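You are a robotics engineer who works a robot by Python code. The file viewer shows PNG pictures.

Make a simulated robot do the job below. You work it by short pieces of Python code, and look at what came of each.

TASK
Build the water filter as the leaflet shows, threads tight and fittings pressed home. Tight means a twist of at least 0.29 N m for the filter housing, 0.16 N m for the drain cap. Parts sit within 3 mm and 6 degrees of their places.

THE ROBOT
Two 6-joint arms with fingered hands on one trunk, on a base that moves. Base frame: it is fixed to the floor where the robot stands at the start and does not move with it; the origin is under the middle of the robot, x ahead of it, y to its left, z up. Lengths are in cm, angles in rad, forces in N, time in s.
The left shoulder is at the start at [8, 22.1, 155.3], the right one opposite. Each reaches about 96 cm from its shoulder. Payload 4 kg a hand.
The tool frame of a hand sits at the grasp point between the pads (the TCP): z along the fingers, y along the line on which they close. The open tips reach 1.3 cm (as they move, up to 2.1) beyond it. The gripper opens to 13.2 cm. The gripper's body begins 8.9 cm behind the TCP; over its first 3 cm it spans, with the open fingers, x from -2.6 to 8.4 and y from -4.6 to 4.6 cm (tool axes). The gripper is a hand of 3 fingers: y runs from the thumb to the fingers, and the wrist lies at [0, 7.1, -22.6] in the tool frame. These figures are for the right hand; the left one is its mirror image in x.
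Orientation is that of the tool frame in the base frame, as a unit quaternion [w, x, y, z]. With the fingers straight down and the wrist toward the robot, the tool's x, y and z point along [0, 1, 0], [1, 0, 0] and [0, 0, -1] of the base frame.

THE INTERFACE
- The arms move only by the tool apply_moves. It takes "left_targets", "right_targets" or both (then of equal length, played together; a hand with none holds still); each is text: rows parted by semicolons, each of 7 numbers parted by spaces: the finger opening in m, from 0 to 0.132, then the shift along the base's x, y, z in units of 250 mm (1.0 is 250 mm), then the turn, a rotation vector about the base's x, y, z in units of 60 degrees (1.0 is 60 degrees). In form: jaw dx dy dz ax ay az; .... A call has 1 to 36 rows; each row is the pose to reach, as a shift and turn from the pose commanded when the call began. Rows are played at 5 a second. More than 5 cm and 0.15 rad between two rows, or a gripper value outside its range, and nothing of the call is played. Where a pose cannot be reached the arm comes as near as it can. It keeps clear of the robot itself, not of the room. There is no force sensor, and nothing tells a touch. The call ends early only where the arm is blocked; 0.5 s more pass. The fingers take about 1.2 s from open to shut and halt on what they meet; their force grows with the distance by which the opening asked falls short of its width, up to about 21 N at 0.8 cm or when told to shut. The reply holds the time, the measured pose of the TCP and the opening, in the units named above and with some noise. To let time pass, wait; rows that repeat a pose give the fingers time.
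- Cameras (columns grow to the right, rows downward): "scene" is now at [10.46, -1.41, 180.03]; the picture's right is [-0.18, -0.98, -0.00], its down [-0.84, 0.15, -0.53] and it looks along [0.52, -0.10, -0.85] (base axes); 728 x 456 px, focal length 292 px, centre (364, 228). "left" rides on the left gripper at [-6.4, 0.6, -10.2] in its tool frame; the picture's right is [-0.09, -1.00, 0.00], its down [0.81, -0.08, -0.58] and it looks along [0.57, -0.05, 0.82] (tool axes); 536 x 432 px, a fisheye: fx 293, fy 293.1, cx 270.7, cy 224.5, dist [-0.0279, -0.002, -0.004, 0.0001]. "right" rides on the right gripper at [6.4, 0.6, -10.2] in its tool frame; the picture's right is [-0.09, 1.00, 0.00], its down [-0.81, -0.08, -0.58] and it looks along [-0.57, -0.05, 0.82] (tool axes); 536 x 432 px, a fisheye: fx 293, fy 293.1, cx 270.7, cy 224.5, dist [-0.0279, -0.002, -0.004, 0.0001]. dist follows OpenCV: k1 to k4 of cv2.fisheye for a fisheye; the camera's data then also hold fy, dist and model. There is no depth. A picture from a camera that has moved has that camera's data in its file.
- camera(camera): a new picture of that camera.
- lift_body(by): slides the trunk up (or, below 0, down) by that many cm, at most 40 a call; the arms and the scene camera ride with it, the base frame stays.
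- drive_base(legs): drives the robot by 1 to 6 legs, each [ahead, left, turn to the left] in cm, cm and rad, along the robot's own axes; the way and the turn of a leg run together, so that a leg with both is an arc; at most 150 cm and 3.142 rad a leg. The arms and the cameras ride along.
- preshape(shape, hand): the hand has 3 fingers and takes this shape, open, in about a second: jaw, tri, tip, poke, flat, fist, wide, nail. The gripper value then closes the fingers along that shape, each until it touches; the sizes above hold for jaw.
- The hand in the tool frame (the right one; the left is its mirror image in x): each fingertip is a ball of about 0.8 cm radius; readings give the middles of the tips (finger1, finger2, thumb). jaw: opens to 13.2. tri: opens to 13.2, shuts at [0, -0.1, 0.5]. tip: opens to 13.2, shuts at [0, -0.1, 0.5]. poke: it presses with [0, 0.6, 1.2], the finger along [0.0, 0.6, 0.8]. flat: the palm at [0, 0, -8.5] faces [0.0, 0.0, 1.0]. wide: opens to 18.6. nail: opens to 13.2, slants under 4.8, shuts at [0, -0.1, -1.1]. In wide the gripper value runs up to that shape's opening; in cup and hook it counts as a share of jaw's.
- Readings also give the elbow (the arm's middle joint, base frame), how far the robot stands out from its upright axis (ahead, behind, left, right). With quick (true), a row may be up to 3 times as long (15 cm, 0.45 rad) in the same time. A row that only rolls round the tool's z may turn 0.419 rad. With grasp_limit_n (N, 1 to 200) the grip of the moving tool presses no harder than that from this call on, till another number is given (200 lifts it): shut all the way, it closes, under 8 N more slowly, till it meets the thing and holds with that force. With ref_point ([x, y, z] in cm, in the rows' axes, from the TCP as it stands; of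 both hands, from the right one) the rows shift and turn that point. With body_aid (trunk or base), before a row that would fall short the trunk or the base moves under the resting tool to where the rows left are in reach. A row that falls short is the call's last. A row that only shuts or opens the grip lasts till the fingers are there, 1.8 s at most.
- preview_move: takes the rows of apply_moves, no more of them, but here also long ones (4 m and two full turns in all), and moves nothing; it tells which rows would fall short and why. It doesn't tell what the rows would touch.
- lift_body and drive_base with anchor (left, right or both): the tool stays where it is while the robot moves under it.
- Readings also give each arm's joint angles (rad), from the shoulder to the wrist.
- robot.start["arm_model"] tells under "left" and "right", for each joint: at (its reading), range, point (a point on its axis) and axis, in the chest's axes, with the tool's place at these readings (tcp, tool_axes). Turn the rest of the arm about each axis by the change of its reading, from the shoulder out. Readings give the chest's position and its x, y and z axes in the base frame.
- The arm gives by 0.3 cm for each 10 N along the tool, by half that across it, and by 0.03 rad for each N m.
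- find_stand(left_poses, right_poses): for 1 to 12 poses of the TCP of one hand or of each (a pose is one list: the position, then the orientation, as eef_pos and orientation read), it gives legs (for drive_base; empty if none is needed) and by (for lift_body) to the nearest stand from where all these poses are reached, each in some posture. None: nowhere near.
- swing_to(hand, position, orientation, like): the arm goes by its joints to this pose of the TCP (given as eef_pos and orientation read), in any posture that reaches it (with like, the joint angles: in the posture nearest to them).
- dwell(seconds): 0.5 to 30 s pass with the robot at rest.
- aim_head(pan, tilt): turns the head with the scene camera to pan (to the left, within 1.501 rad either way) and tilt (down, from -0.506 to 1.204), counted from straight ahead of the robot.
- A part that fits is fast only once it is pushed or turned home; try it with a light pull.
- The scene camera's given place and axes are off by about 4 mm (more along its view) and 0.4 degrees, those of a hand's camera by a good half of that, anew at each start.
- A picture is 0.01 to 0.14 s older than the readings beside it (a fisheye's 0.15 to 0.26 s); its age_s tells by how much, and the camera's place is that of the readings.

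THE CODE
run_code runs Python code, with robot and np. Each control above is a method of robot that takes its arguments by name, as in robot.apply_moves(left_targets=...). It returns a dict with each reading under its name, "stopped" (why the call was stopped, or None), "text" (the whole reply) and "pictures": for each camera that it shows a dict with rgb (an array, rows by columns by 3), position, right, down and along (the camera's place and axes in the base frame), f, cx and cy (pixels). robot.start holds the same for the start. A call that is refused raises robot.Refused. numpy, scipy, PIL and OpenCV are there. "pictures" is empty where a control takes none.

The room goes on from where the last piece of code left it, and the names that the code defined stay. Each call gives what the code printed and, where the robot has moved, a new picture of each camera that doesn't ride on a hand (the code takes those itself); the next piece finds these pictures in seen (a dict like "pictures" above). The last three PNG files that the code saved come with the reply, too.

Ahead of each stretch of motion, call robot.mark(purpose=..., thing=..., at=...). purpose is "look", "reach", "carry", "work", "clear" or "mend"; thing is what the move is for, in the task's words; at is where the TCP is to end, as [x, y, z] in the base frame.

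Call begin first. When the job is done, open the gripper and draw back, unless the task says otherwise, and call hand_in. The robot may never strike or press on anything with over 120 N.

Request:
begin()

```text
The code runs in /workdir/runs/start0.
clock: 0.0
left_eef_pos: [63.6, 30.6, 98.57]
left_orientation: [0.0, 0.708, 0.707, -0.001]
left_grip_width: 13.18
left_shape: jaw
left_fingertips: [[-1.23, 7.38, 0.48], [1.19, 7.38, 0.55], [-0.01, -7.53, 0.45]]
left_joint angles: [0.138, 0.846, 0.0, 0.482, -0.098, -2.019, -0.147]
left_elbow: [38.28, 26.22, 133.53]
right_eef_pos: [48.01, -59.58, 98.37]
right_orientation: [-0.002, 0.707, 0.707, -0.001]
right_grip_width: 13.19
right_shape: jaw
right_fingertips: [[1.14, 7.38, 0.55], [-1.11, 7.41, 0.47], [0.02, -7.54, 0.39]]
right_joint angles: [0.675, 0.667, 0.0, 0.813, -0.459, -2.012, -0.759]
right_elbow: [28.42, -38.31, 128.03]
trunk travel left (down, up): [-80.5, 3.5]
robot x, y, heading: [-0.07, 0.19, 0.002]
stands out: [76.6, 29.0, 35.0, 65.2]
chest position: [0.51, -0.1, 155.21]
chest axes: [[1.0, 0.0, -0.0034], [0.0, 1.0, 0.0008], [0.0034, -0.0008, 1.0]]
head pan, tilt: [-0.183, 1.011]
at 0 s; pictures: scene
```

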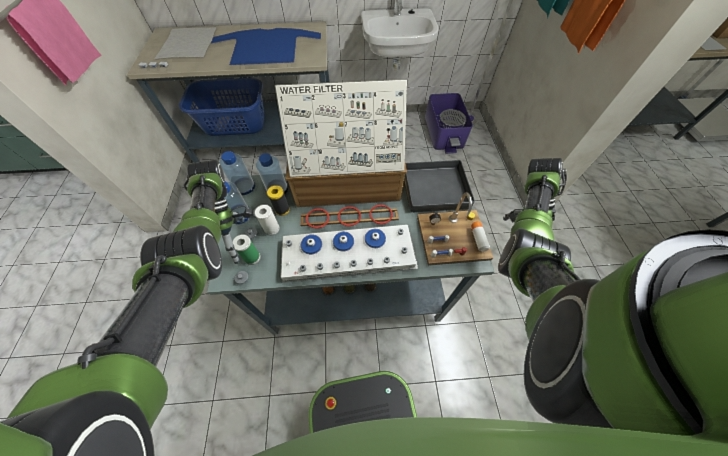

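```python
from PIL import Image
import cv2, json
print(robot.start.keys())
p=robot.start['pictures']['scene']
print({k:v for k,v in p.items() if k!='rgb'})
def sv(im,name,box=None,s=1):
    if isinstance(im,dict): im=im['rgb']
    I=Image.fromarray(np.asarray(im).astype(np.uint8))
    if box: I=I.crop(box)
    I=I.resize((int(I.width*s),int(I.height*s)),Image.LANCZOS); I.save(name)
sv(p,'a.png',(265,70,420,185),8)
sv(p,'b.png',(190,140,510,300),4.5)
for h in ['left','right']:
    r=robot.camera(camera=h); print(r['text'])
    globals()['im_'+h]=r['pictures'][h]
sv(np.hstack([im_left['rgb'],im_right['rgb']]),'c.png',None,1.5)
print(robot.start['arm_model'])
```

```text
dict_keys(['stopped', 'text', 'clock', 'left_eef_pos', 'left_orientation', 'left_grip_width', 'left_shape', 'left_fingertips', 'left_joint angles', 'left_elbow', 'right_eef_pos', 'right_orientation', 'right_grip_width', 'right_shape', 'right_fingertips', 'right_joint angles', 'right_elbow', 'trunk travel left (down, up)', 'robot x, y, heading', 'stands out', 'chest position', 'chest axes', 'head pan, tilt', 'pictures', 'arm_model'])
{'position': array([ 10.46,  -1.41, 180.03]), 'right': array([-1.821e-01, -9.833e-01, -2.000e-04]), 'down': array([-0.8351,  0.1547, -0.5279]), 'along': array([ 0.5191, -0.096 , -0.8493]), 'f': 292.3, 'cx': 364.0, 'cy': 228.0, 'age_s': 0.048}
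taken
taken
{'left': {'at': [0.13701, 0.84648, 0.0, 0.48241, -0.09721, -2.01865, -0.14748], 'range': [[-1.8675, 1.8675], [-1.15192, 2.16421], [0.0, 0.0], [0.03491, 2.56563], [-2.86234, 2.86234], [-2.00713, 2.00713], [-3.00197, 3.00197]], 'point': [[7.44, 22.21, 10.38], [7.47, 22.21, 0.02], [15.84, 23.35, -7.41], [37.86, 26.37, -21.89], [47.5, 27.69, -28.16], [69.89, 30.77, -33.66], [65.42, 30.77, -39.04]], 'axis': [[-0.0034, 0.0008, 1.0], [0.1366, -0.9906, 0.0012], [0.0, 0.0, 0.0], [0.1366, -0.9906, 0.0012], [-0.9626, -0.1325, 0.2364], [0.1133, -0.9892, -0.0931], [0.6387, 0.0007, 0.7695]], 'slides': [False, False, False, False, False, False, False], 'tcp': [62.94, 30.75, -56.26], 'tool_axes': [[-0.0002, 1.0, -0.0007], [1.0, 0.0002, 0.0053], [0.0053, -0.0007, -1.0]]}, 'right': {'at': [0.67492, 0.66619, 0.0, 0.81263, -0.45902, -2.01289, -0.75939], 'range': [[-1.8675, 1.8675], [-1.15192, 2.16421], [0.0, 0.0], [0.03491, 2.56563], [-2.86234, 2.86234], [-2.00713, 2.00713], [-3.00197, 3.00197]], 'point': [[7.44, -21.95, 10.42], [7.47, -21.96, 0.06], [12.93, -26.31, -8.77], [27.99, -38.33, -27.0], [36.24, -44.92, -31.75], [54.33, -59.4, -33.81], [49.86, -59.4, -39.2]], 'axis': [[0.0034, -0.0008, -1.0], [-0.6249, -0.7807, -0.0015], [0.0, 0.0, 0.0], [-0.6249, -0.7807, -0.0015], [0.7777, -0.6223, -0.0887], [-0.5299, -0.725, 0.44], [-0.6384, -0.0005, -0.7697]], 'slides': [False, False, False, False, False, False, False], 'tcp': [47.39, -59.41, -56.41], 'tool_axes': [[0.0, 1.0, -0.0007], [1.0, 0.0, 0.0058], [0.0058, -0.0007, -1.0]]}}
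at 0 s; pictures: a.png, b.png, c.png
```

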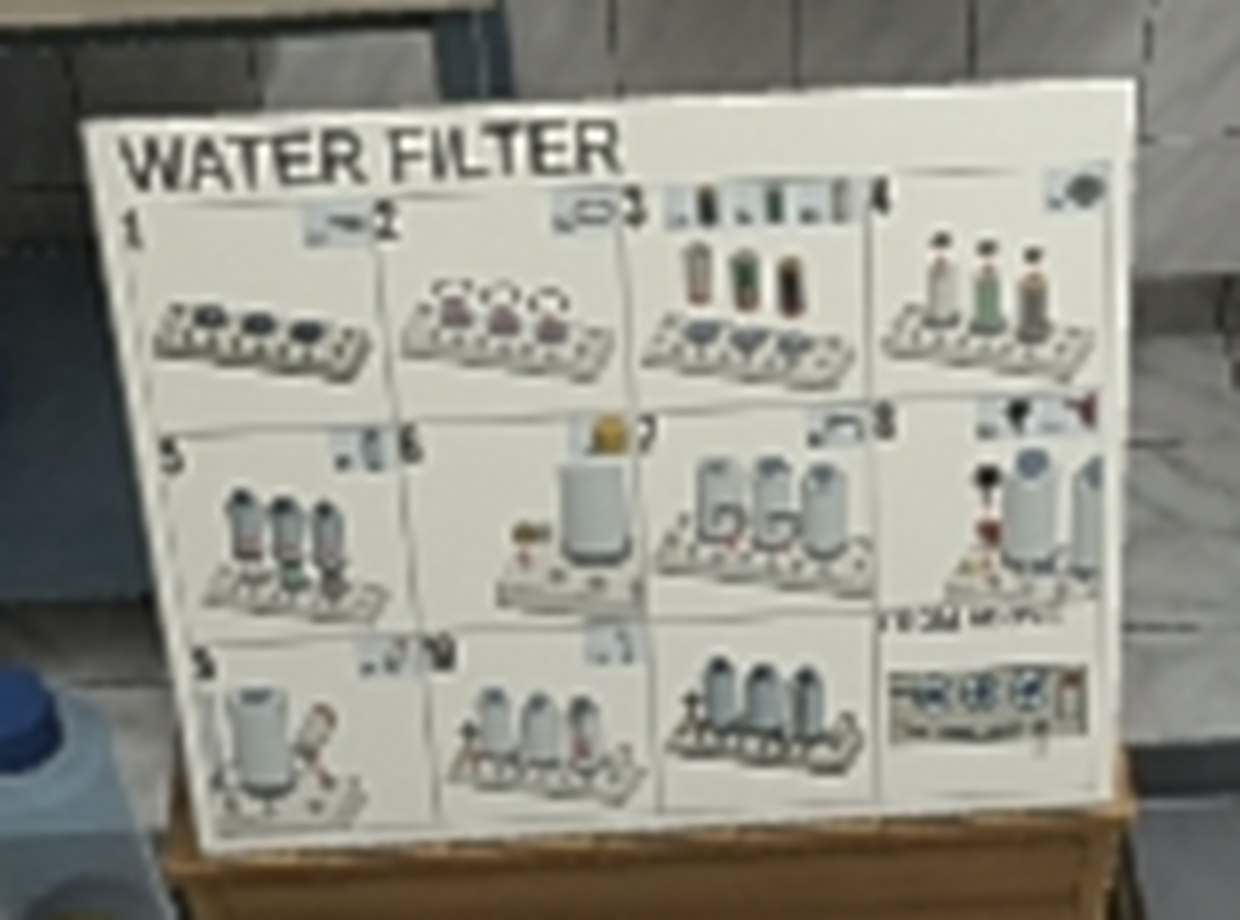

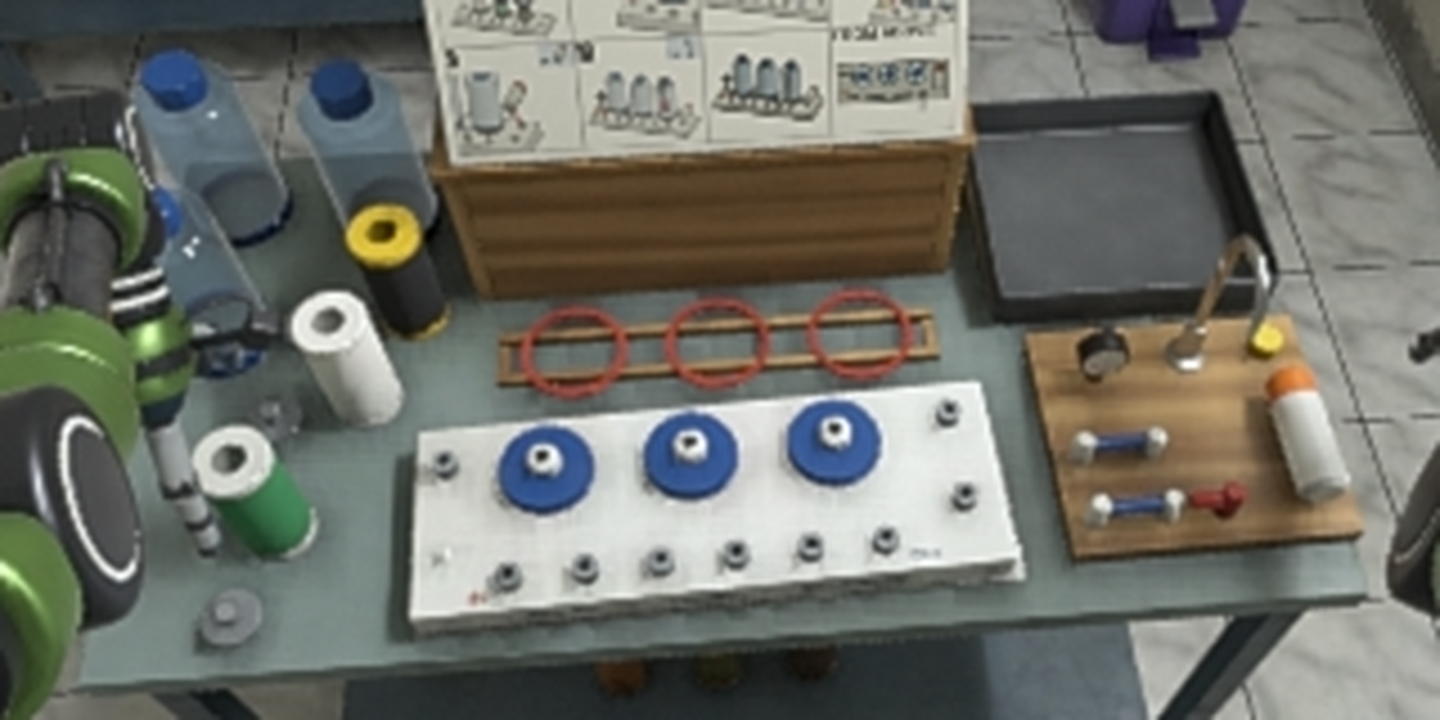

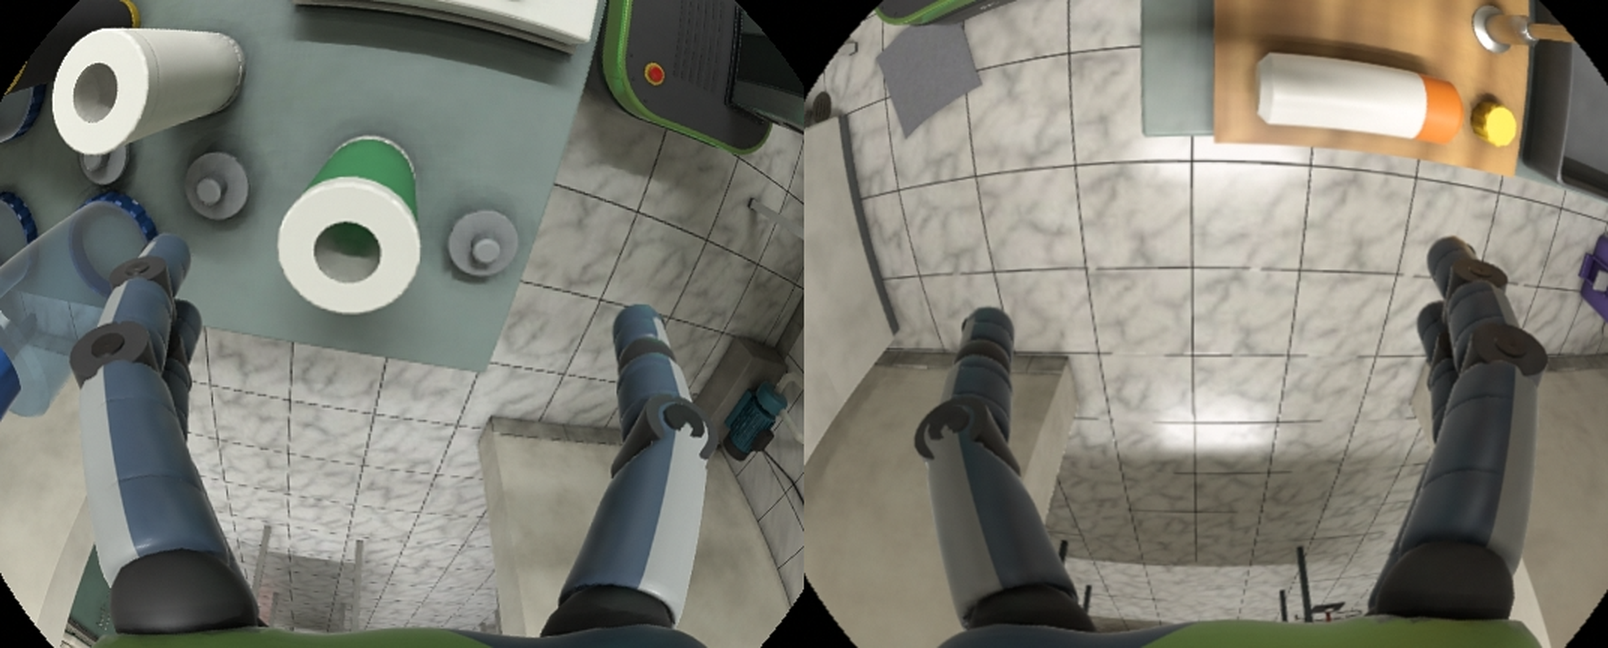

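```python
from scipy.spatial.transform import Rotation as Rot
from scipy.optimize import least_squares
np.set_printoptions(precision=2,suppress=True,linewidth=150)
print({k:v for k,v in im_left.items() if k!='rgb'})
def camR(c):
    M=np.array([c['right'],c['down'],c['along']],float).T
    U,_,Vt=np.linalg.svd(M); return U@Vt
def ray(c,u,v):
    if c.get('dist') is not None and len(c.get('dist'))>0 and c.get('model','').startswith('fish'):
        K=np.array([[c['f'],0,c['cx']],[0,c.get('fy',c['f']),c['cy']],[0,0,1.]])
        x=(u-c['cx'])/K[0,0]; y=(v-c['cy'])/K[1,1]; td=np.hypot(x,y); t=td; k=c['dist']
        for i in range(20): t=td/(1+k[0]*t**2+k[1]*t**4+k[2]*t**6+k[3]*t**8)
        d=np.array([np.sin(t)*x/max(td,1e-9),np.sin(t)*y/max(td,1e-9),np.cos(t)])
    else:
        d=np.array([(u-c['cx'])/c['f'],(v-c['cy'])/c['f'],1.]); d/=np.linalg.norm(d)
    return np.array(c['position'],float),camR(c)@d
def proj(c,P):
    P=np.asarray(P,float); q=(P-np.array(c['position']))@camR(c)
    if c.get('dist') is not None and c.get('model','').startswith('fish'):
        r=np.hypot(q[...,0],q[...,1]); t=np.arctan2(r,q[...,2]); k=c['dist']
        td=t*(1+k[0]*t**2+k[1]*t**4+k[2]*t**6+k[3]*t**8); s=td/np.maximum(r,1e-9)
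        return np.stack([c['cx']+c['f']*s*q[...,0],c['cy']+c.get('fy',c['f'])*s*q[...,1]],-1)
    return np.stack([c['cx']+c['f']*q[...,0]/q[...,2],c['cy']+c['f']*q[...,1]/q[...,2]],-1)
def onz(c,u,v,z):
    o,d=ray(c,u,v); return o+d*(z-o[2])/d[2]
def tri(*obs):
    A=np.zeros((3,3)); b=np.zeros(3); rs=[]
    for c,u,v in obs:
        o,d=ray(c,u,v); M=np.eye(3)-np.outer(d,d); A+=M; b+=M@o; rs.append((o,M))
    P=np.linalg.solve(A,b); return P,np.array([np.linalg.norm(M@(P-o)) for o,M in rs])
def shot(name,n=4):
    ims=[robot.camera(camera=name)['pictures'][name] for i in range(n)]
    c=dict(ims[-1]); c['rgb']=np.mean([i['rgb'].astype(float) for i in ims],0).round().astype(np.uint8)
    for k in ['position','right','down','along']: c[k]=np.mean([i[k] for i in ims],0)
    return c
from PIL import ImageDraw
def zoom(c,name,box=None,s=4,pts=None,grid=True,step=None,gain=1.0):
    im=c['rgb'] if isinstance(c,dict) else c
    if gain!=1.0: im=(255*(im/255.)**(1/gain)).astype(np.uint8)
    I=Image.fromarray(im)
    if box is None: box=(0,0,I.width,I.height)
    box=[int(b) for b in box]
    I=I.crop(box); I=I.resize((int(I.width*s),int(I.height*s)),Image.BICUBIC); D=ImageDraw.Draw(I)
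    X=lambda u:(u-box[0]+0.5)*s; Y=lambda v:(v-box[1]+0.5)*s
    if grid:
        st=step or (10 if s>=4 else 20 if s>=2.5 else 50)
        for u in range((box[0]//st+1)*st,box[2],st): D.line([X(u),0,X(u),8],fill='red'); D.text((X(u)+2,8),str(u),fill='red')
        for v in range((box[1]//st+1)*st,box[3],st): D.line([0,Y(v),8,Y(v)],fill='red'); D.text((9,Y(v)-5),str(v),fill='red')
    if pts is not None:
        for q in np.array(pts).reshape(-1,2): D.ellipse([X(q[0])-1.5,Y(q[1])-1.5,X(q[0])+1.5,Y(q[1])+1.5],fill='magenta')
    if name: I.save(name)
    return I
S0=shot('scene',8); L0=shot('left'); R0=shot('right')
zoom(S0,'a.png',(200,140,330,300),7); zoom(S0,'b.png',(390,150,510,290),8); zoom(L0,'c.png',(0,0,400,260),3.5)
```

```text
{'position': array([ 64.13,  24.27, 108.92]), 'right': array([-1.  , -0.09,  0.  ]), 'down': array([-0.07,  0.81,  0.58]), 'along': array([-0.06,  0.57, -0.82]), 'f': 293.0, 'cx': 270.7, 'cy': 224.5, 'fy': 293.1, 'dist': array([-0.03, -0.  , -0.  ,  0.  ]), 'model': 'fisheye', 'age_s': 0.21}
at 0 s; pictures: a.png, b.png, c.png
```

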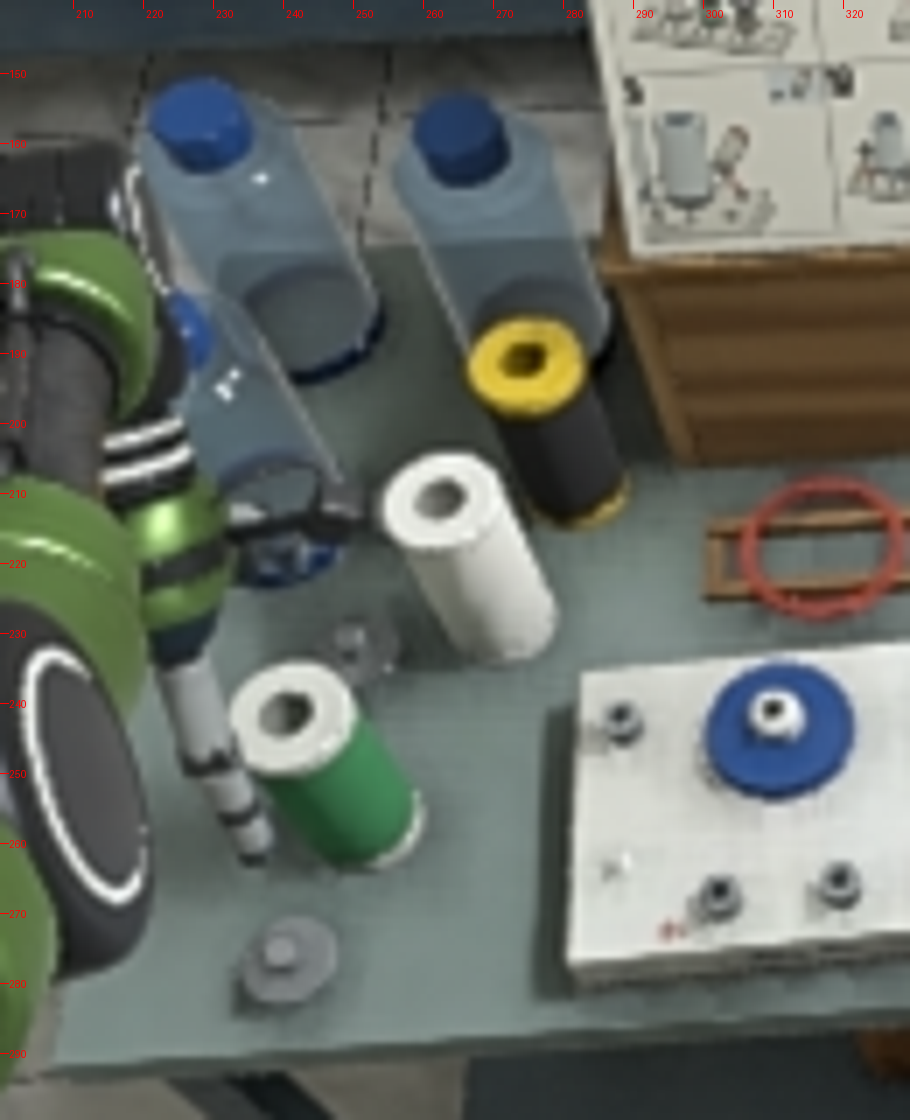

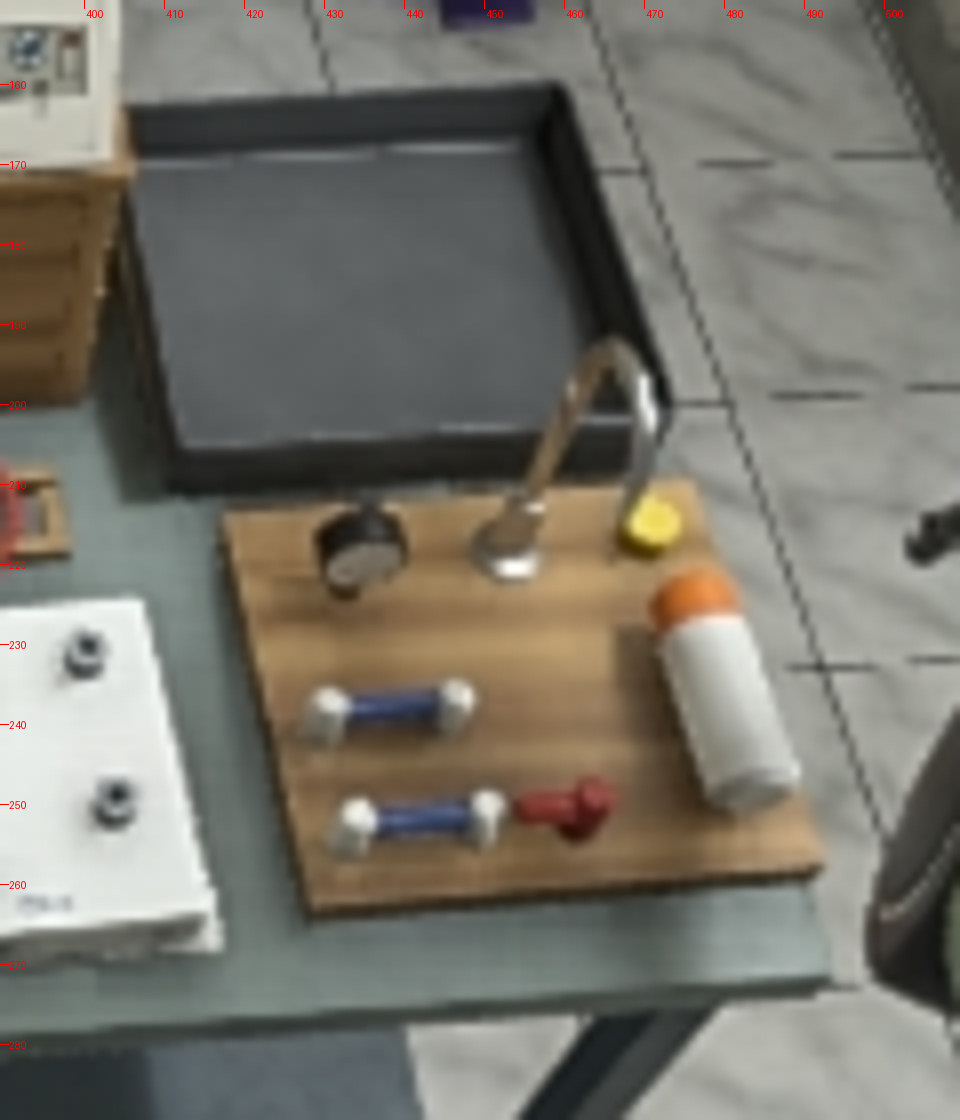

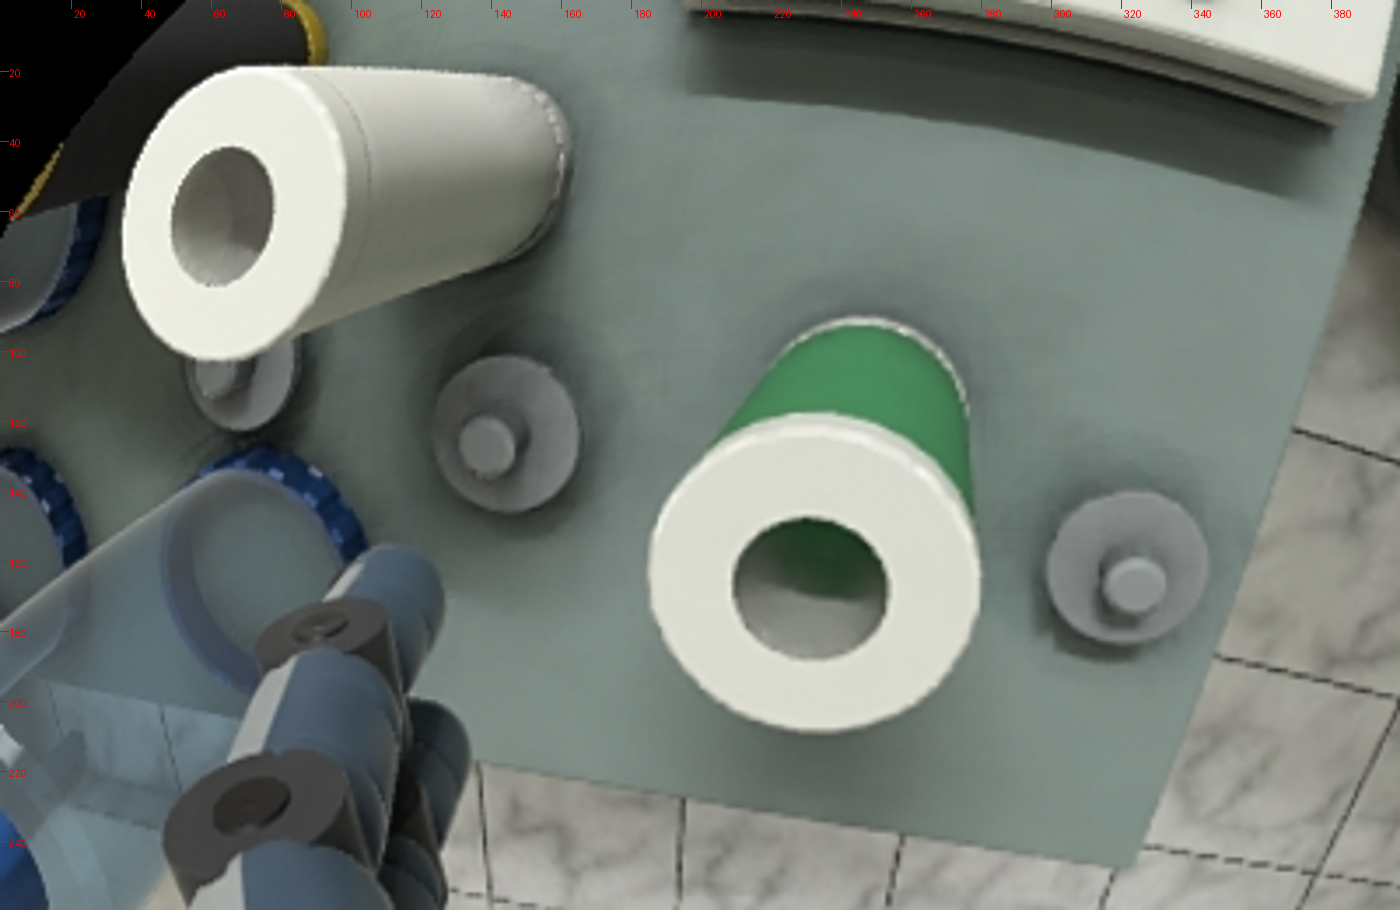

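```python
print('green top',tri((S0,240.7,241.5),(L0,231.5,167)))
print('white top',tri((S0,252.7,210.7),(L0,63,61)))
print('cap1 knob',tri((S0,239.3,275.7),(L0,323.5,166.5)))
print('cap2 knob',tri((S0,249.7,230.7),(L0,139,127)))
print('table corner',tri((S0,204.5,292),(L0,324,247)))
print('plate corner',tri((S0,280.7,276.7),(L0,392,27)))
zoom(R0,'a.png',(200,0,536,160),4)
zoom(S0,'b.png',(270,190,430,290),8)
zoom(S0,'c.png',(265,70,420,185),8,grid=False)
```

```text
green top (array([65.65, 31.01, 93.64]), array([0.18, 0.18]))
white top (array([ 71.03,  24.32, 101.36]), array([0.61, 0.61]))
cap1 knob (array([58.01, 34.74, 83.53]), array([0.16, 0.16]))
cap2 knob (array([75.03, 31.09, 85.36]), array([0.35, 0.35]))
table corner (array([55.18, 47.2 , 80.73]), array([0.22, 0.22]))
plate corner (array([54.4 , 20.29, 84.42]), array([0.3, 0.3]))
at 0 s; pictures: a.png, b.png, c.png
```

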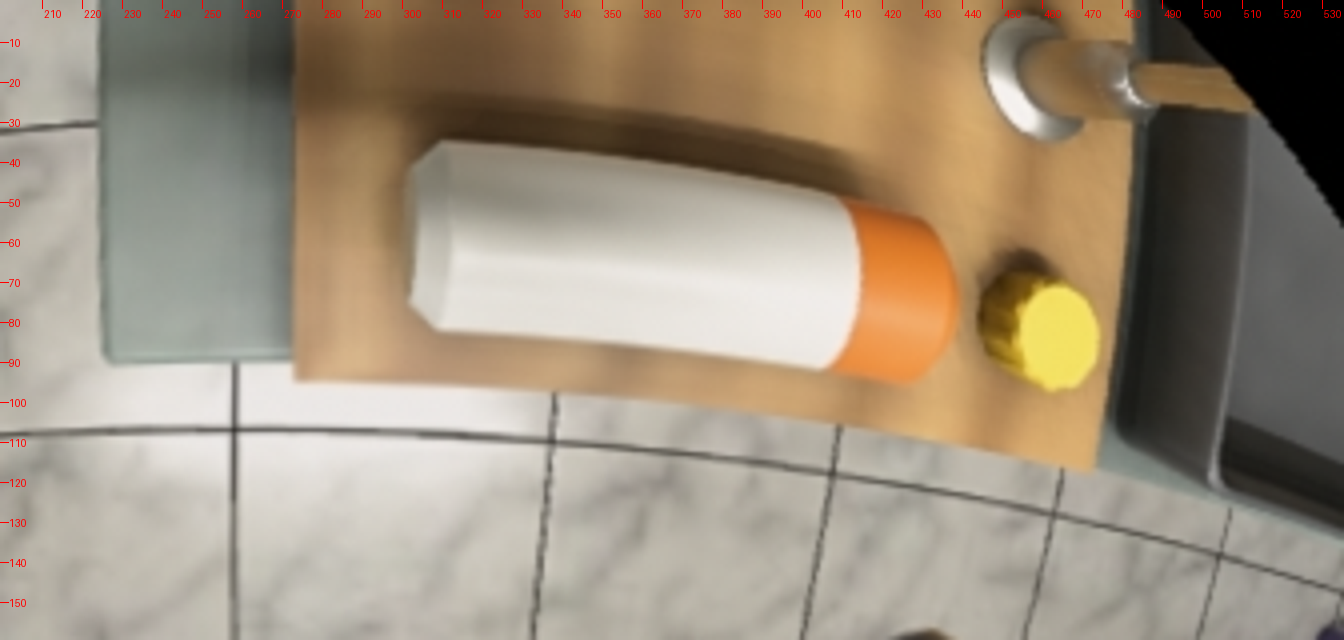

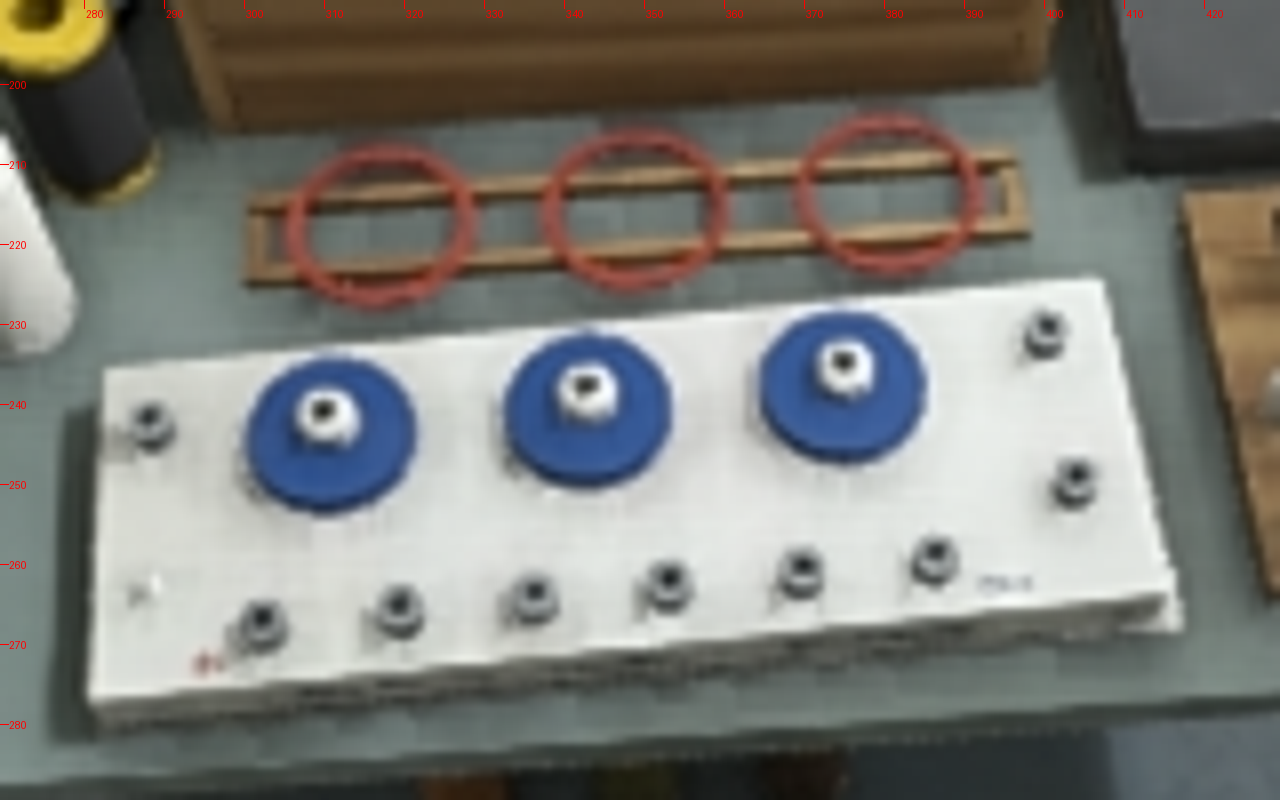

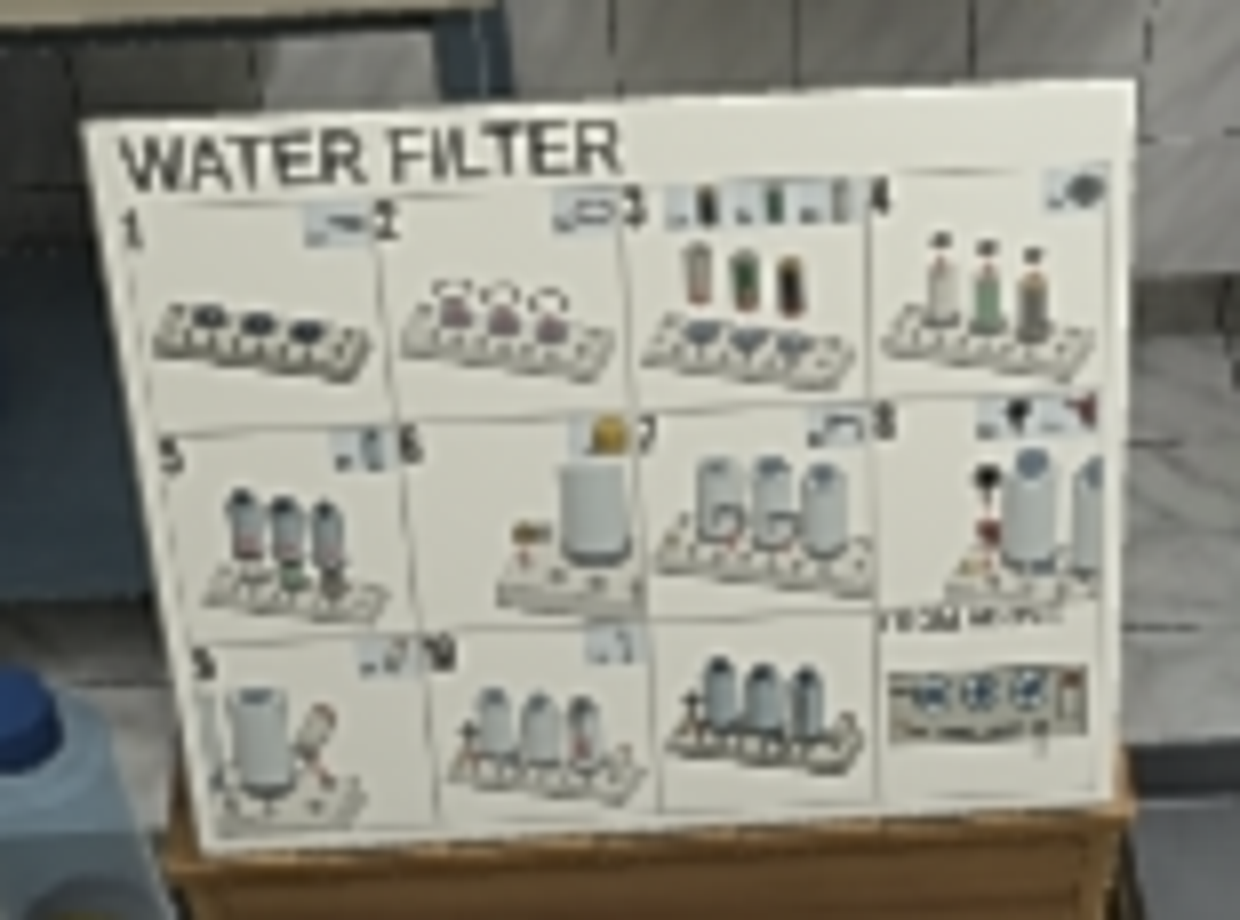

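```python
print('table corner R',tri((S0,493,271.5),(R0,226,89)))
print('board corner R',tri((S0,492.3,257.5),(R0,273,94)))
print('yellow top',tri((S0,471.2,214.5),(R0,464,83.5)))
for n,u,v,z in [('tblL',204.5,292,81),('tblR',493,271.5,81),('crateL',297,206,81),('crateR',399.5,200,81),
 ('plFL',280.7,276.7,84.4),('plFR',415.5,263.5,84.4),('plBL',282.5,235.5,84.4),('plBR',407.2,224.3,84.4),
 ('h1',310.7,243.7,86),('h2',343,240.5,86),('h3',374.7,237.5,86),('r1',317,217.6,82.3),('r2',348.7,215.6,82.3),('r3',380.5,213.6,82.3),
 ('black',275,191.5,95),('housing1',228,156.5,100),('housing2',265,158,100)]:
    print(n,onz(S0,u,v,z))
# crate top height: corner straight above the bottom corner
for (ub,vb),(ut,vt) in [((297,206),(285.5,177.5)),((399.5,200),(406.3,171))]:
    B=onz(S0,ub,vb,81)
    zs=np.arange(81,130,.2); e=[np.linalg.norm(onz(S0,ut,vt,z)[:2]-B[:2]) for z in zs]; print(B,zs[np.argmin(e)],min(e))
for z in [96,100,104]: print(z,onz(S0,290.5,176.5,z),onz(S0,404,170,z))
for z in [110,115,120,125,130]:
    a,b=onz(S0,275.5,85,z),onz(S0,406.7,80,z); print(z,a,b,np.linalg.norm(a-b))
```

```text
table corner R (array([ 44.24, -56.64,  79.62]), array([0.44, 0.44]))
board corner R (array([ 48.76, -57.36,  81.94]), array([0.41, 0.41]))
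yellow top (array([ 68.16, -56.04,  82.59]), array([0.25, 0.25]))
tblL [55.17 47.29 81.  ]
tblR [ 44.02 -55.51  81.  ]
crateL [86.76 13.   81.  ]
crateR [ 81.99 -29.95  81.  ]
plFL [54.53 20.02 84.4 ]
plFR [ 50.83 -27.63  84.4 ]
plBL [71.25 18.78 84.4 ]
plBR [ 67.52 -29.02  84.4 ]
h1 [64.83  8.41 86.  ]
h2 [64.   -3.43 86.  ]
h3 [ 63.12 -15.19  86.  ]
r1 [78.49  5.25 82.3 ]
r2 [77.13 -7.45 82.3 ]
r3 [ 75.74 -20.3   82.3 ]
black [84.15 18.57 95.  ]
housing1 [100.27  34.56 100.  ]
housing2 [ 96.9   20.73 100.  ]
[86.76 13.   81.  ] 99.00000000000026 0.7223653468707222
[ 81.99 -29.95  81.  ] 98.80000000000025 0.6974716345659677
96 [89.58 12.37 96.  ] [ 84.93 -30.89  96.  ]
100 [ 85.81  11.71 100.  ] [ 81.39 -29.49 100.  ]
104 [ 82.04  11.06 104.  ] [ 77.84 -28.09 104.  ]
110 [126.91  13.52 110.  ] [120.59 -39.67 110.  ] 53.56589937825507
115 [118.6   12.46 115.  ] [112.73 -36.94 115.  ] 49.741402778351095
120 [110.29  11.39 120.  ] [104.87 -34.2  120.  ] 45.91690617844711
125 [101.97  10.33 125.  ] [ 97.   -31.47 125.  ] 42.09240957854315
130 [ 93.66   9.26 130.  ] [ 89.14 -28.74 130.  ] 38.26791297863917
at 0 s; pictures: none, as the robot has not moved
```

```python
AM=robot.start['arm_model']
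ST=dict(robot.start)
def q2R(q): return Rot.from_quat([q[1],q[2],q[3],q[0]]).as_matrix()
def R2q(R):
    q=Rot.from_matrix(R).as_quat(); return [q[3],q[0],q[1],q[2]]
IDX=[0,1,3,4,5,6]
def rod(a,t):
    K=np.array([[0,-a[2],a[1]],[a[2],0,-a[0]],[-a[1],a[0],0]]); return np.eye(3)+np.sin(t)*K+(1-np.cos(t))*K@K
MD={}
for h in AM:
    m=AM[h]; T=np.array(m['tool_axes']).T; U,_,Vt=np.linalg.svd(T)
    MD[h]=dict(at=np.array(m['at']),pt=np.array(m['point']),ax=np.array([np.array(a)/max(np.linalg.norm(a),1e-9) for a in m['axis']]),tcp=np.array(m['tcp']),T=U@Vt,rng=np.array(m['range']))
def chest(st=None):
    st=st or ST; C=np.array(st['chest axes']).T; U,_,Vt=np.linalg.svd(C); return np.array(st['chest position']),U@Vt
def fk(h,q,ch=None,full=False):
    m=MD[h]; cp,cR=ch or chest(); R=cR.copy(); t=cp.copy(); pts=[];axs=[]
    for i in IDX:
        pts.append(R@m['pt'][i]+t); axs.append(R@m['ax'][i])
        Ri=rod(m['ax'][i],q[i]-m['at'][i]); t=t+R@(m['pt'][i]-Ri@m['pt'][i]); R=R@Ri
    P=R@m['tcp']+t
    return (P,R@m['T'],np.array(pts),np.array(axs)) if full else (P,R@m['T'])
def ik(h,P,R,q0,ch=None,it=60,lim=True):
    m=MD[h]; q=np.array(q0,float); ch=ch or chest()
    for k in range(it):
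        p,r,pts,axs=fk(h,q,ch,True)
        e=np.r_[(np.array(P)-p)/30,Rot.from_matrix(R@r.T).as_rotvec()]
        if np.linalg.norm(e)<1e-4: break
        J=np.vstack([np.cross(axs,p-pts).T/30,axs.T])
        dq=J.T@np.linalg.solve(J@J.T+1e-3*np.eye(6),e); n=np.abs(dq).max()
        if n>0.4: dq*=0.4/n
        q[IDX]+=dq
        if lim: q=np.clip(q,m['rng'][:,0]-.012,m['rng'][:,1]+.012)
    return q,np.linalg.norm(e)
def margin(h,q):
    m=MD[h]; return np.minimum(q-m['rng'][:,0],m['rng'][:,1]-q)[IDX].min()
Rz=lambda d:rod(np.array([0,0,1.]),np.radians(d)); Ry=lambda d:rod(np.array([0,1.,0]),np.radians(d)); Rx=lambda d:rod(np.array([1.,0,0]),np.radians(d))
RD=np.array([[0,1,0],[1,0,0],[0,0,-1.]])
def down(yaw): return Rz(yaw)@RD     # yaw = heading of tool y (thumb->fingers)
for h in ['left','right']:
    print(fk(h,ST[h+'_joint angles'])[0],ST[h+'_eef_pos'])
for h,P in [('right',[64,-3.4,90]),('right',[64,-3.4,108]),('left',[64,-3.4,108]),('right',[77,-7,83])]:
    print(h,P)
    for sgn in [1,-1]:
        q=np.array(ST[h+'_joint angles'])
        for y in range(0,361,30):
            q,e=ik(h,P,down(sgn*y),q,lim=False); print('  ',sgn*y,q[IDX],round(e,3),round(margin(h,q),2))
```

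```text
[63.2  30.77 98.73] [63.6, 30.6, 98.57]
[ 47.76 -59.52  98.64] [48.01, -59.58, 98.37]
right [64, -3.4, 90]
   0 [-0.29  0.78  0.44  0.18 -1.88  0.28] 0.209 0.13
   30 [-0.34  0.79  0.44 -0.11 -1.9  -0.17] 0.214 0.11
   60 [-0.39  0.78  0.44 -0.38 -1.77 -0.61] 0.177 0.23
   90 [-0.43  0.76  0.44 -0.6  -1.53 -1.01] 0.103 0.4
   120 [-0.44  0.79  0.3  -0.77 -1.16 -1.31] 0.0 0.27
   150 [-0.42  0.54  0.77 -0.68 -0.97 -1.9 ] 0.0 0.74
   180 [-0.36  0.45  0.93 -0.35 -0.74 -2.6 ] 0.0 0.41
   210 [-0.29  0.44  0.94  0.23 -0.71 -3.49] 0.0 -0.49
   240 [-0.23  0.51  0.82  0.63 -0.91 -4.24] 0.0 -1.24
   270 [-0.2   0.69  0.5   0.76 -1.15 -4.82] 0.0 -1.81
   300 [-0.21  0.7   0.54  0.64 -1.5  -5.16] 0.074 -2.16
   330 [-0.24  0.72  0.54  0.44 -1.76 -5.56] 0.153 -2.55
   360 [-0.29  0.74  0.54  0.18 -1.92 -6.  ] 0.199 -3.0
   0 [-0.29  0.78  0.44  0.18 -1.88  0.28] 0.209 0.13
   -30 [-0.24  0.77  0.44  0.44 -1.73  0.71] 0.163 0.28
   -60 [-0.21  0.75  0.44  0.64 -1.46  1.09] 0.082 0.4
   -90 [-0.2   0.69  0.5   0.76 -1.15  1.47] 0.0 0.47
   -120 [-0.23  0.51  0.82  0.63 -0.91  2.04] 0.0 0.79
   -150 [-0.29  0.44  0.94  0.23 -0.71  2.79] 0.0 0.21
   -180 [-0.36  0.45  0.93 -0.35 -0.74  3.69] 0.0 -0.69
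   -210 [-0.42  0.54  0.77 -0.68 -0.97  4.38] 0.0 -1.38
   -240 [-0.44  0.79  0.3  -0.77 -1.16  4.98] 0.0 -1.97
   -270 [-0.43  0.82  0.3  -0.61 -1.47  5.32] 0.12 -2.31
   -300 [-0.39  0.84  0.3  -0.38 -1.71  5.7 ] 0.193 -2.7
   -330 [-0.34  0.85  0.3  -0.11 -1.82  6.12] 0.228 -3.12
   -360 [-0.29  0.85  0.3   0.17 -1.81  6.55] 0.224 -3.54
right [64, -3.4, 108]
   0 [-0.29  0.89  0.67  0.23 -2.22  0.37] 0.0 -0.22
   30 [-0.34  0.91  0.64 -0.15 -2.23 -0.23] 0.0 -0.23
   60 [-0.39  0.83  0.8  -0.49 -2.15 -0.81] 0.0 -0.14
   90 [-0.43  0.71  1.01 -0.68 -1.96 -1.33] 0.0 0.05
   120 [-0.44  0.59  1.22 -0.7  -1.7  -1.79] 0.0 0.3
   150 [-0.42  0.49  1.39 -0.55 -1.44 -2.25] 0.0 0.57
   180 [-0.36  0.42  1.49 -0.24 -1.26 -2.78] 0.0 0.22
   210 [-0.29  0.42  1.5   0.16 -1.24 -3.37] 0.0 -0.37
   240 [-0.23  0.47  1.42  0.49 -1.39 -3.92] 0.0 -0.92
   270 [-0.2   0.56  1.27  0.68 -1.64 -4.39] 0.0 -1.39
   300 [-0.21  0.68  1.06  0.7  -1.91 -4.84] 0.0 -1.84
   330 [-0.24  0.8   0.84  0.55 -2.12 -5.35] 0.0 -2.34
   360 [-0.29  0.89  0.67  0.23 -2.22 -5.92] 0.0 -2.92
   0 [-0.29  0.89  0.67  0.23 -2.22  0.37] 0.0 -0.22
   -30 [-0.24  0.8   0.84  0.55 -2.12  0.94] 0.0 -0.11
   -60 [-0.21  0.68  1.06  0.7  -1.91  1.44] 0.0 0.1
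   -90 [-0.2   0.56  1.27  0.68 -1.64  1.89] 0.0 0.37
   -120 [-0.23  0.47  1.42  0.49 -1.39  2.36] 0.0 0.62
   -150 [-0.29  0.42  1.5   0.16 -1.24  2.91] 0.0 0.09
   -180 [-0.36  0.42  1.49 -0.24 -1.26  3.5 ] 0.0 -0.5
   -210 [-0.42  0.49  1.39 -0.55 -1.44  4.03] 0.0 -1.03
   -240 [-0.44  0.59  1.22 -0.7  -1.7   4.49] 0.0 -1.49
   -270 [-0.43  0.71  1.01 -0.68 -1.96  4.95] 0.0 -1.95
   -300 [-0.39  0.83  0.8  -0.49 -2.15  5.47] 0.0 -2.47
   -330 [-0.34  0.91  0.64 -0.15 -2.23  6.05] 0.0 -3.05
   -360 [-0.29  0.89  0.67  0.23 -2.22  6.65] 0.0 -3.65
left [64, -3.4, 108]
   0 [-0.38  1.14  0.18  0.26 -1.96  0.4 ] 0.007 0.05
   30 [-0.34  1.32 -0.23  0.51 -1.59  0.74] 0.0 -0.26
   60 [-0.31  1.44 -0.52  0.74 -1.21  0.99] 0.0 -0.56
   90 [-0.32  1.53 -0.75  1.   -0.81  1.16] 0.0 -0.79
   120 [-0.35  1.59 -0.91  1.34 -0.44  1.26] 0.0 -0.94
   150 [-0.41  1.61 -0.97  2.29 -0.09  0.76] 0.0 -1.01
   180 [-0.48  1.6  -0.94  1.62  0.3   1.9 ] 0.0 -0.98
   210 [-0.53  1.56 -0.82  2.03  0.67  1.93] 0.0 -0.85
   240 [-0.54  1.48 -0.61  2.31  1.06  2.08] 0.0 -0.65
   270 [-0.53  1.37 -0.35  2.55  1.45  2.3 ] 0.0 -0.38
   300 [-0.49  1.21  0.03  2.78  1.83  2.6 ] 0.0 -0.01
   330 [-0.44  1.16  0.14  3.08  1.99  3.05] 0.033 -0.22
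   360 [-0.38  1.11  0.24  3.41  1.99  3.55] 0.007 -0.55
   0 [-0.38  1.14  0.18  0.26 -1.96  0.4 ] 0.007 0.05
   -30 [-0.44  1.09  0.28 -0.06 -2.06 -0.1 ] 0.034 -0.06
   -60 [-0.49  1.21  0.03 -0.36 -1.84 -0.55] 0.0 -0.01
   -90 [-0.53  1.37 -0.34 -0.59 -1.45 -0.84] 0.0 -0.38
   -120 [-0.54  1.48 -0.61 -0.83 -1.06 -1.06] 0.0 -0.65
   -150 [-0.53  1.56 -0.82 -1.11 -0.67 -1.21] 0.0 -0.85
   -180 [-0.48  1.6  -0.94 -1.52 -0.3  -1.24] 0.0 -0.98
   -210 [-0.42  1.61 -0.97 -0.85  0.09 -2.38] 0.0 -1.01
   -240 [-0.35  1.59 -0.91 -1.8   0.44 -1.89] 0.0 -0.94
   -270 [-0.32  1.53 -0.75 -2.15  0.81 -1.98] 0.0 -0.79
   -300 [-0.31  1.44 -0.52 -2.4   1.21 -2.16] 0.0 -0.56
   -330 [-0.34  1.32 -0.23 -2.63  1.59 -2.4 ] 0.0 -0.26
   -360 [-0.38  1.11  0.24 -2.87  1.99 -2.73] 0.007 -0.01
right [77, -7, 83]
   0 [-0.2   0.79  0.44  0.1  -1.87  0.18] 0.643 0.14
   30 [-0.24  0.79  0.44 -0.15 -1.86 -0.25] 0.64 0.15
   60 [-0.28  0.77  0.44 -0.38 -1.71 -0.69] 0.599 0.3
   90 [-0.31  0.76  0.44 -0.56 -1.43 -1.12] 0.527 0.41
   120 [-0.31  0.73  0.44 -0.62 -1.07 -1.56] 0.452 0.41
   150 [-0.29  0.71  0.44 -0.48 -0.69 -2.13] 0.411 0.41
   180 [-0.24  0.69  0.44 -0.11 -0.45 -2.88] 0.32 0.13
   210 [-0.18  0.69  0.44  0.17 -0.47 -3.53] 0.345 -0.53
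   240 [-0.14  0.71  0.44  0.53 -0.76 -4.28] 0.416 -1.27
   270 [-0.12  0.73  0.44  0.62 -1.14 -4.8 ] 0.464 -1.8
   300 [-0.12  0.76  0.44  0.53 -1.49 -5.23] 0.54 -2.23
   330 [-0.15  0.78  0.44  0.34 -1.74 -5.67] 0.608 -2.66
   360 [-0.2   0.79  0.44  0.1  -1.87 -6.1 ] 0.642 -3.1
   0 [-0.2   0.79  0.44  0.1  -1.87  0.18] 0.643 0.14
   -30 [-0.15  0.78  0.44  0.34 -1.74  0.61] 0.609 0.26
   -60 [-0.12  0.76  0.44  0.53 -1.49  1.05] 0.541 0.41
   -90 [-0.12  0.73  0.44  0.62 -1.14  1.48] 0.464 0.41
   -120 [-0.14  0.71  0.44  0.53 -0.76  2.01] 0.416 0.41
   -150 [-0.18  0.69  0.44  0.17 -0.47  2.75] 0.345 0.25
   -180 [-0.24  0.69  0.44 -0.11 -0.45  3.41] 0.32 -0.41
   -210 [-0.29  0.71  0.44 -0.48 -0.69  4.16] 0.411 -1.15
   -240 [-0.31  0.73  0.44 -0.62 -1.07  4.72] 0.452 -1.72
   -270 [-0.31  0.75  0.44 -0.56 -1.43  5.16] 0.526 -2.16
   -300 [-0.28  0.77  0.44 -0.38 -1.7   5.59] 0.598 -2.58
   -330 [-0.24  0.79  0.44 -0.15 -1.86  6.02] 0.639 -3.02
   -360 [-0.2   0.79  0.44  0.1  -1.87  6.46] 0.643 -3.46
at 0 s; pictures: none, as the robot has not moved
```

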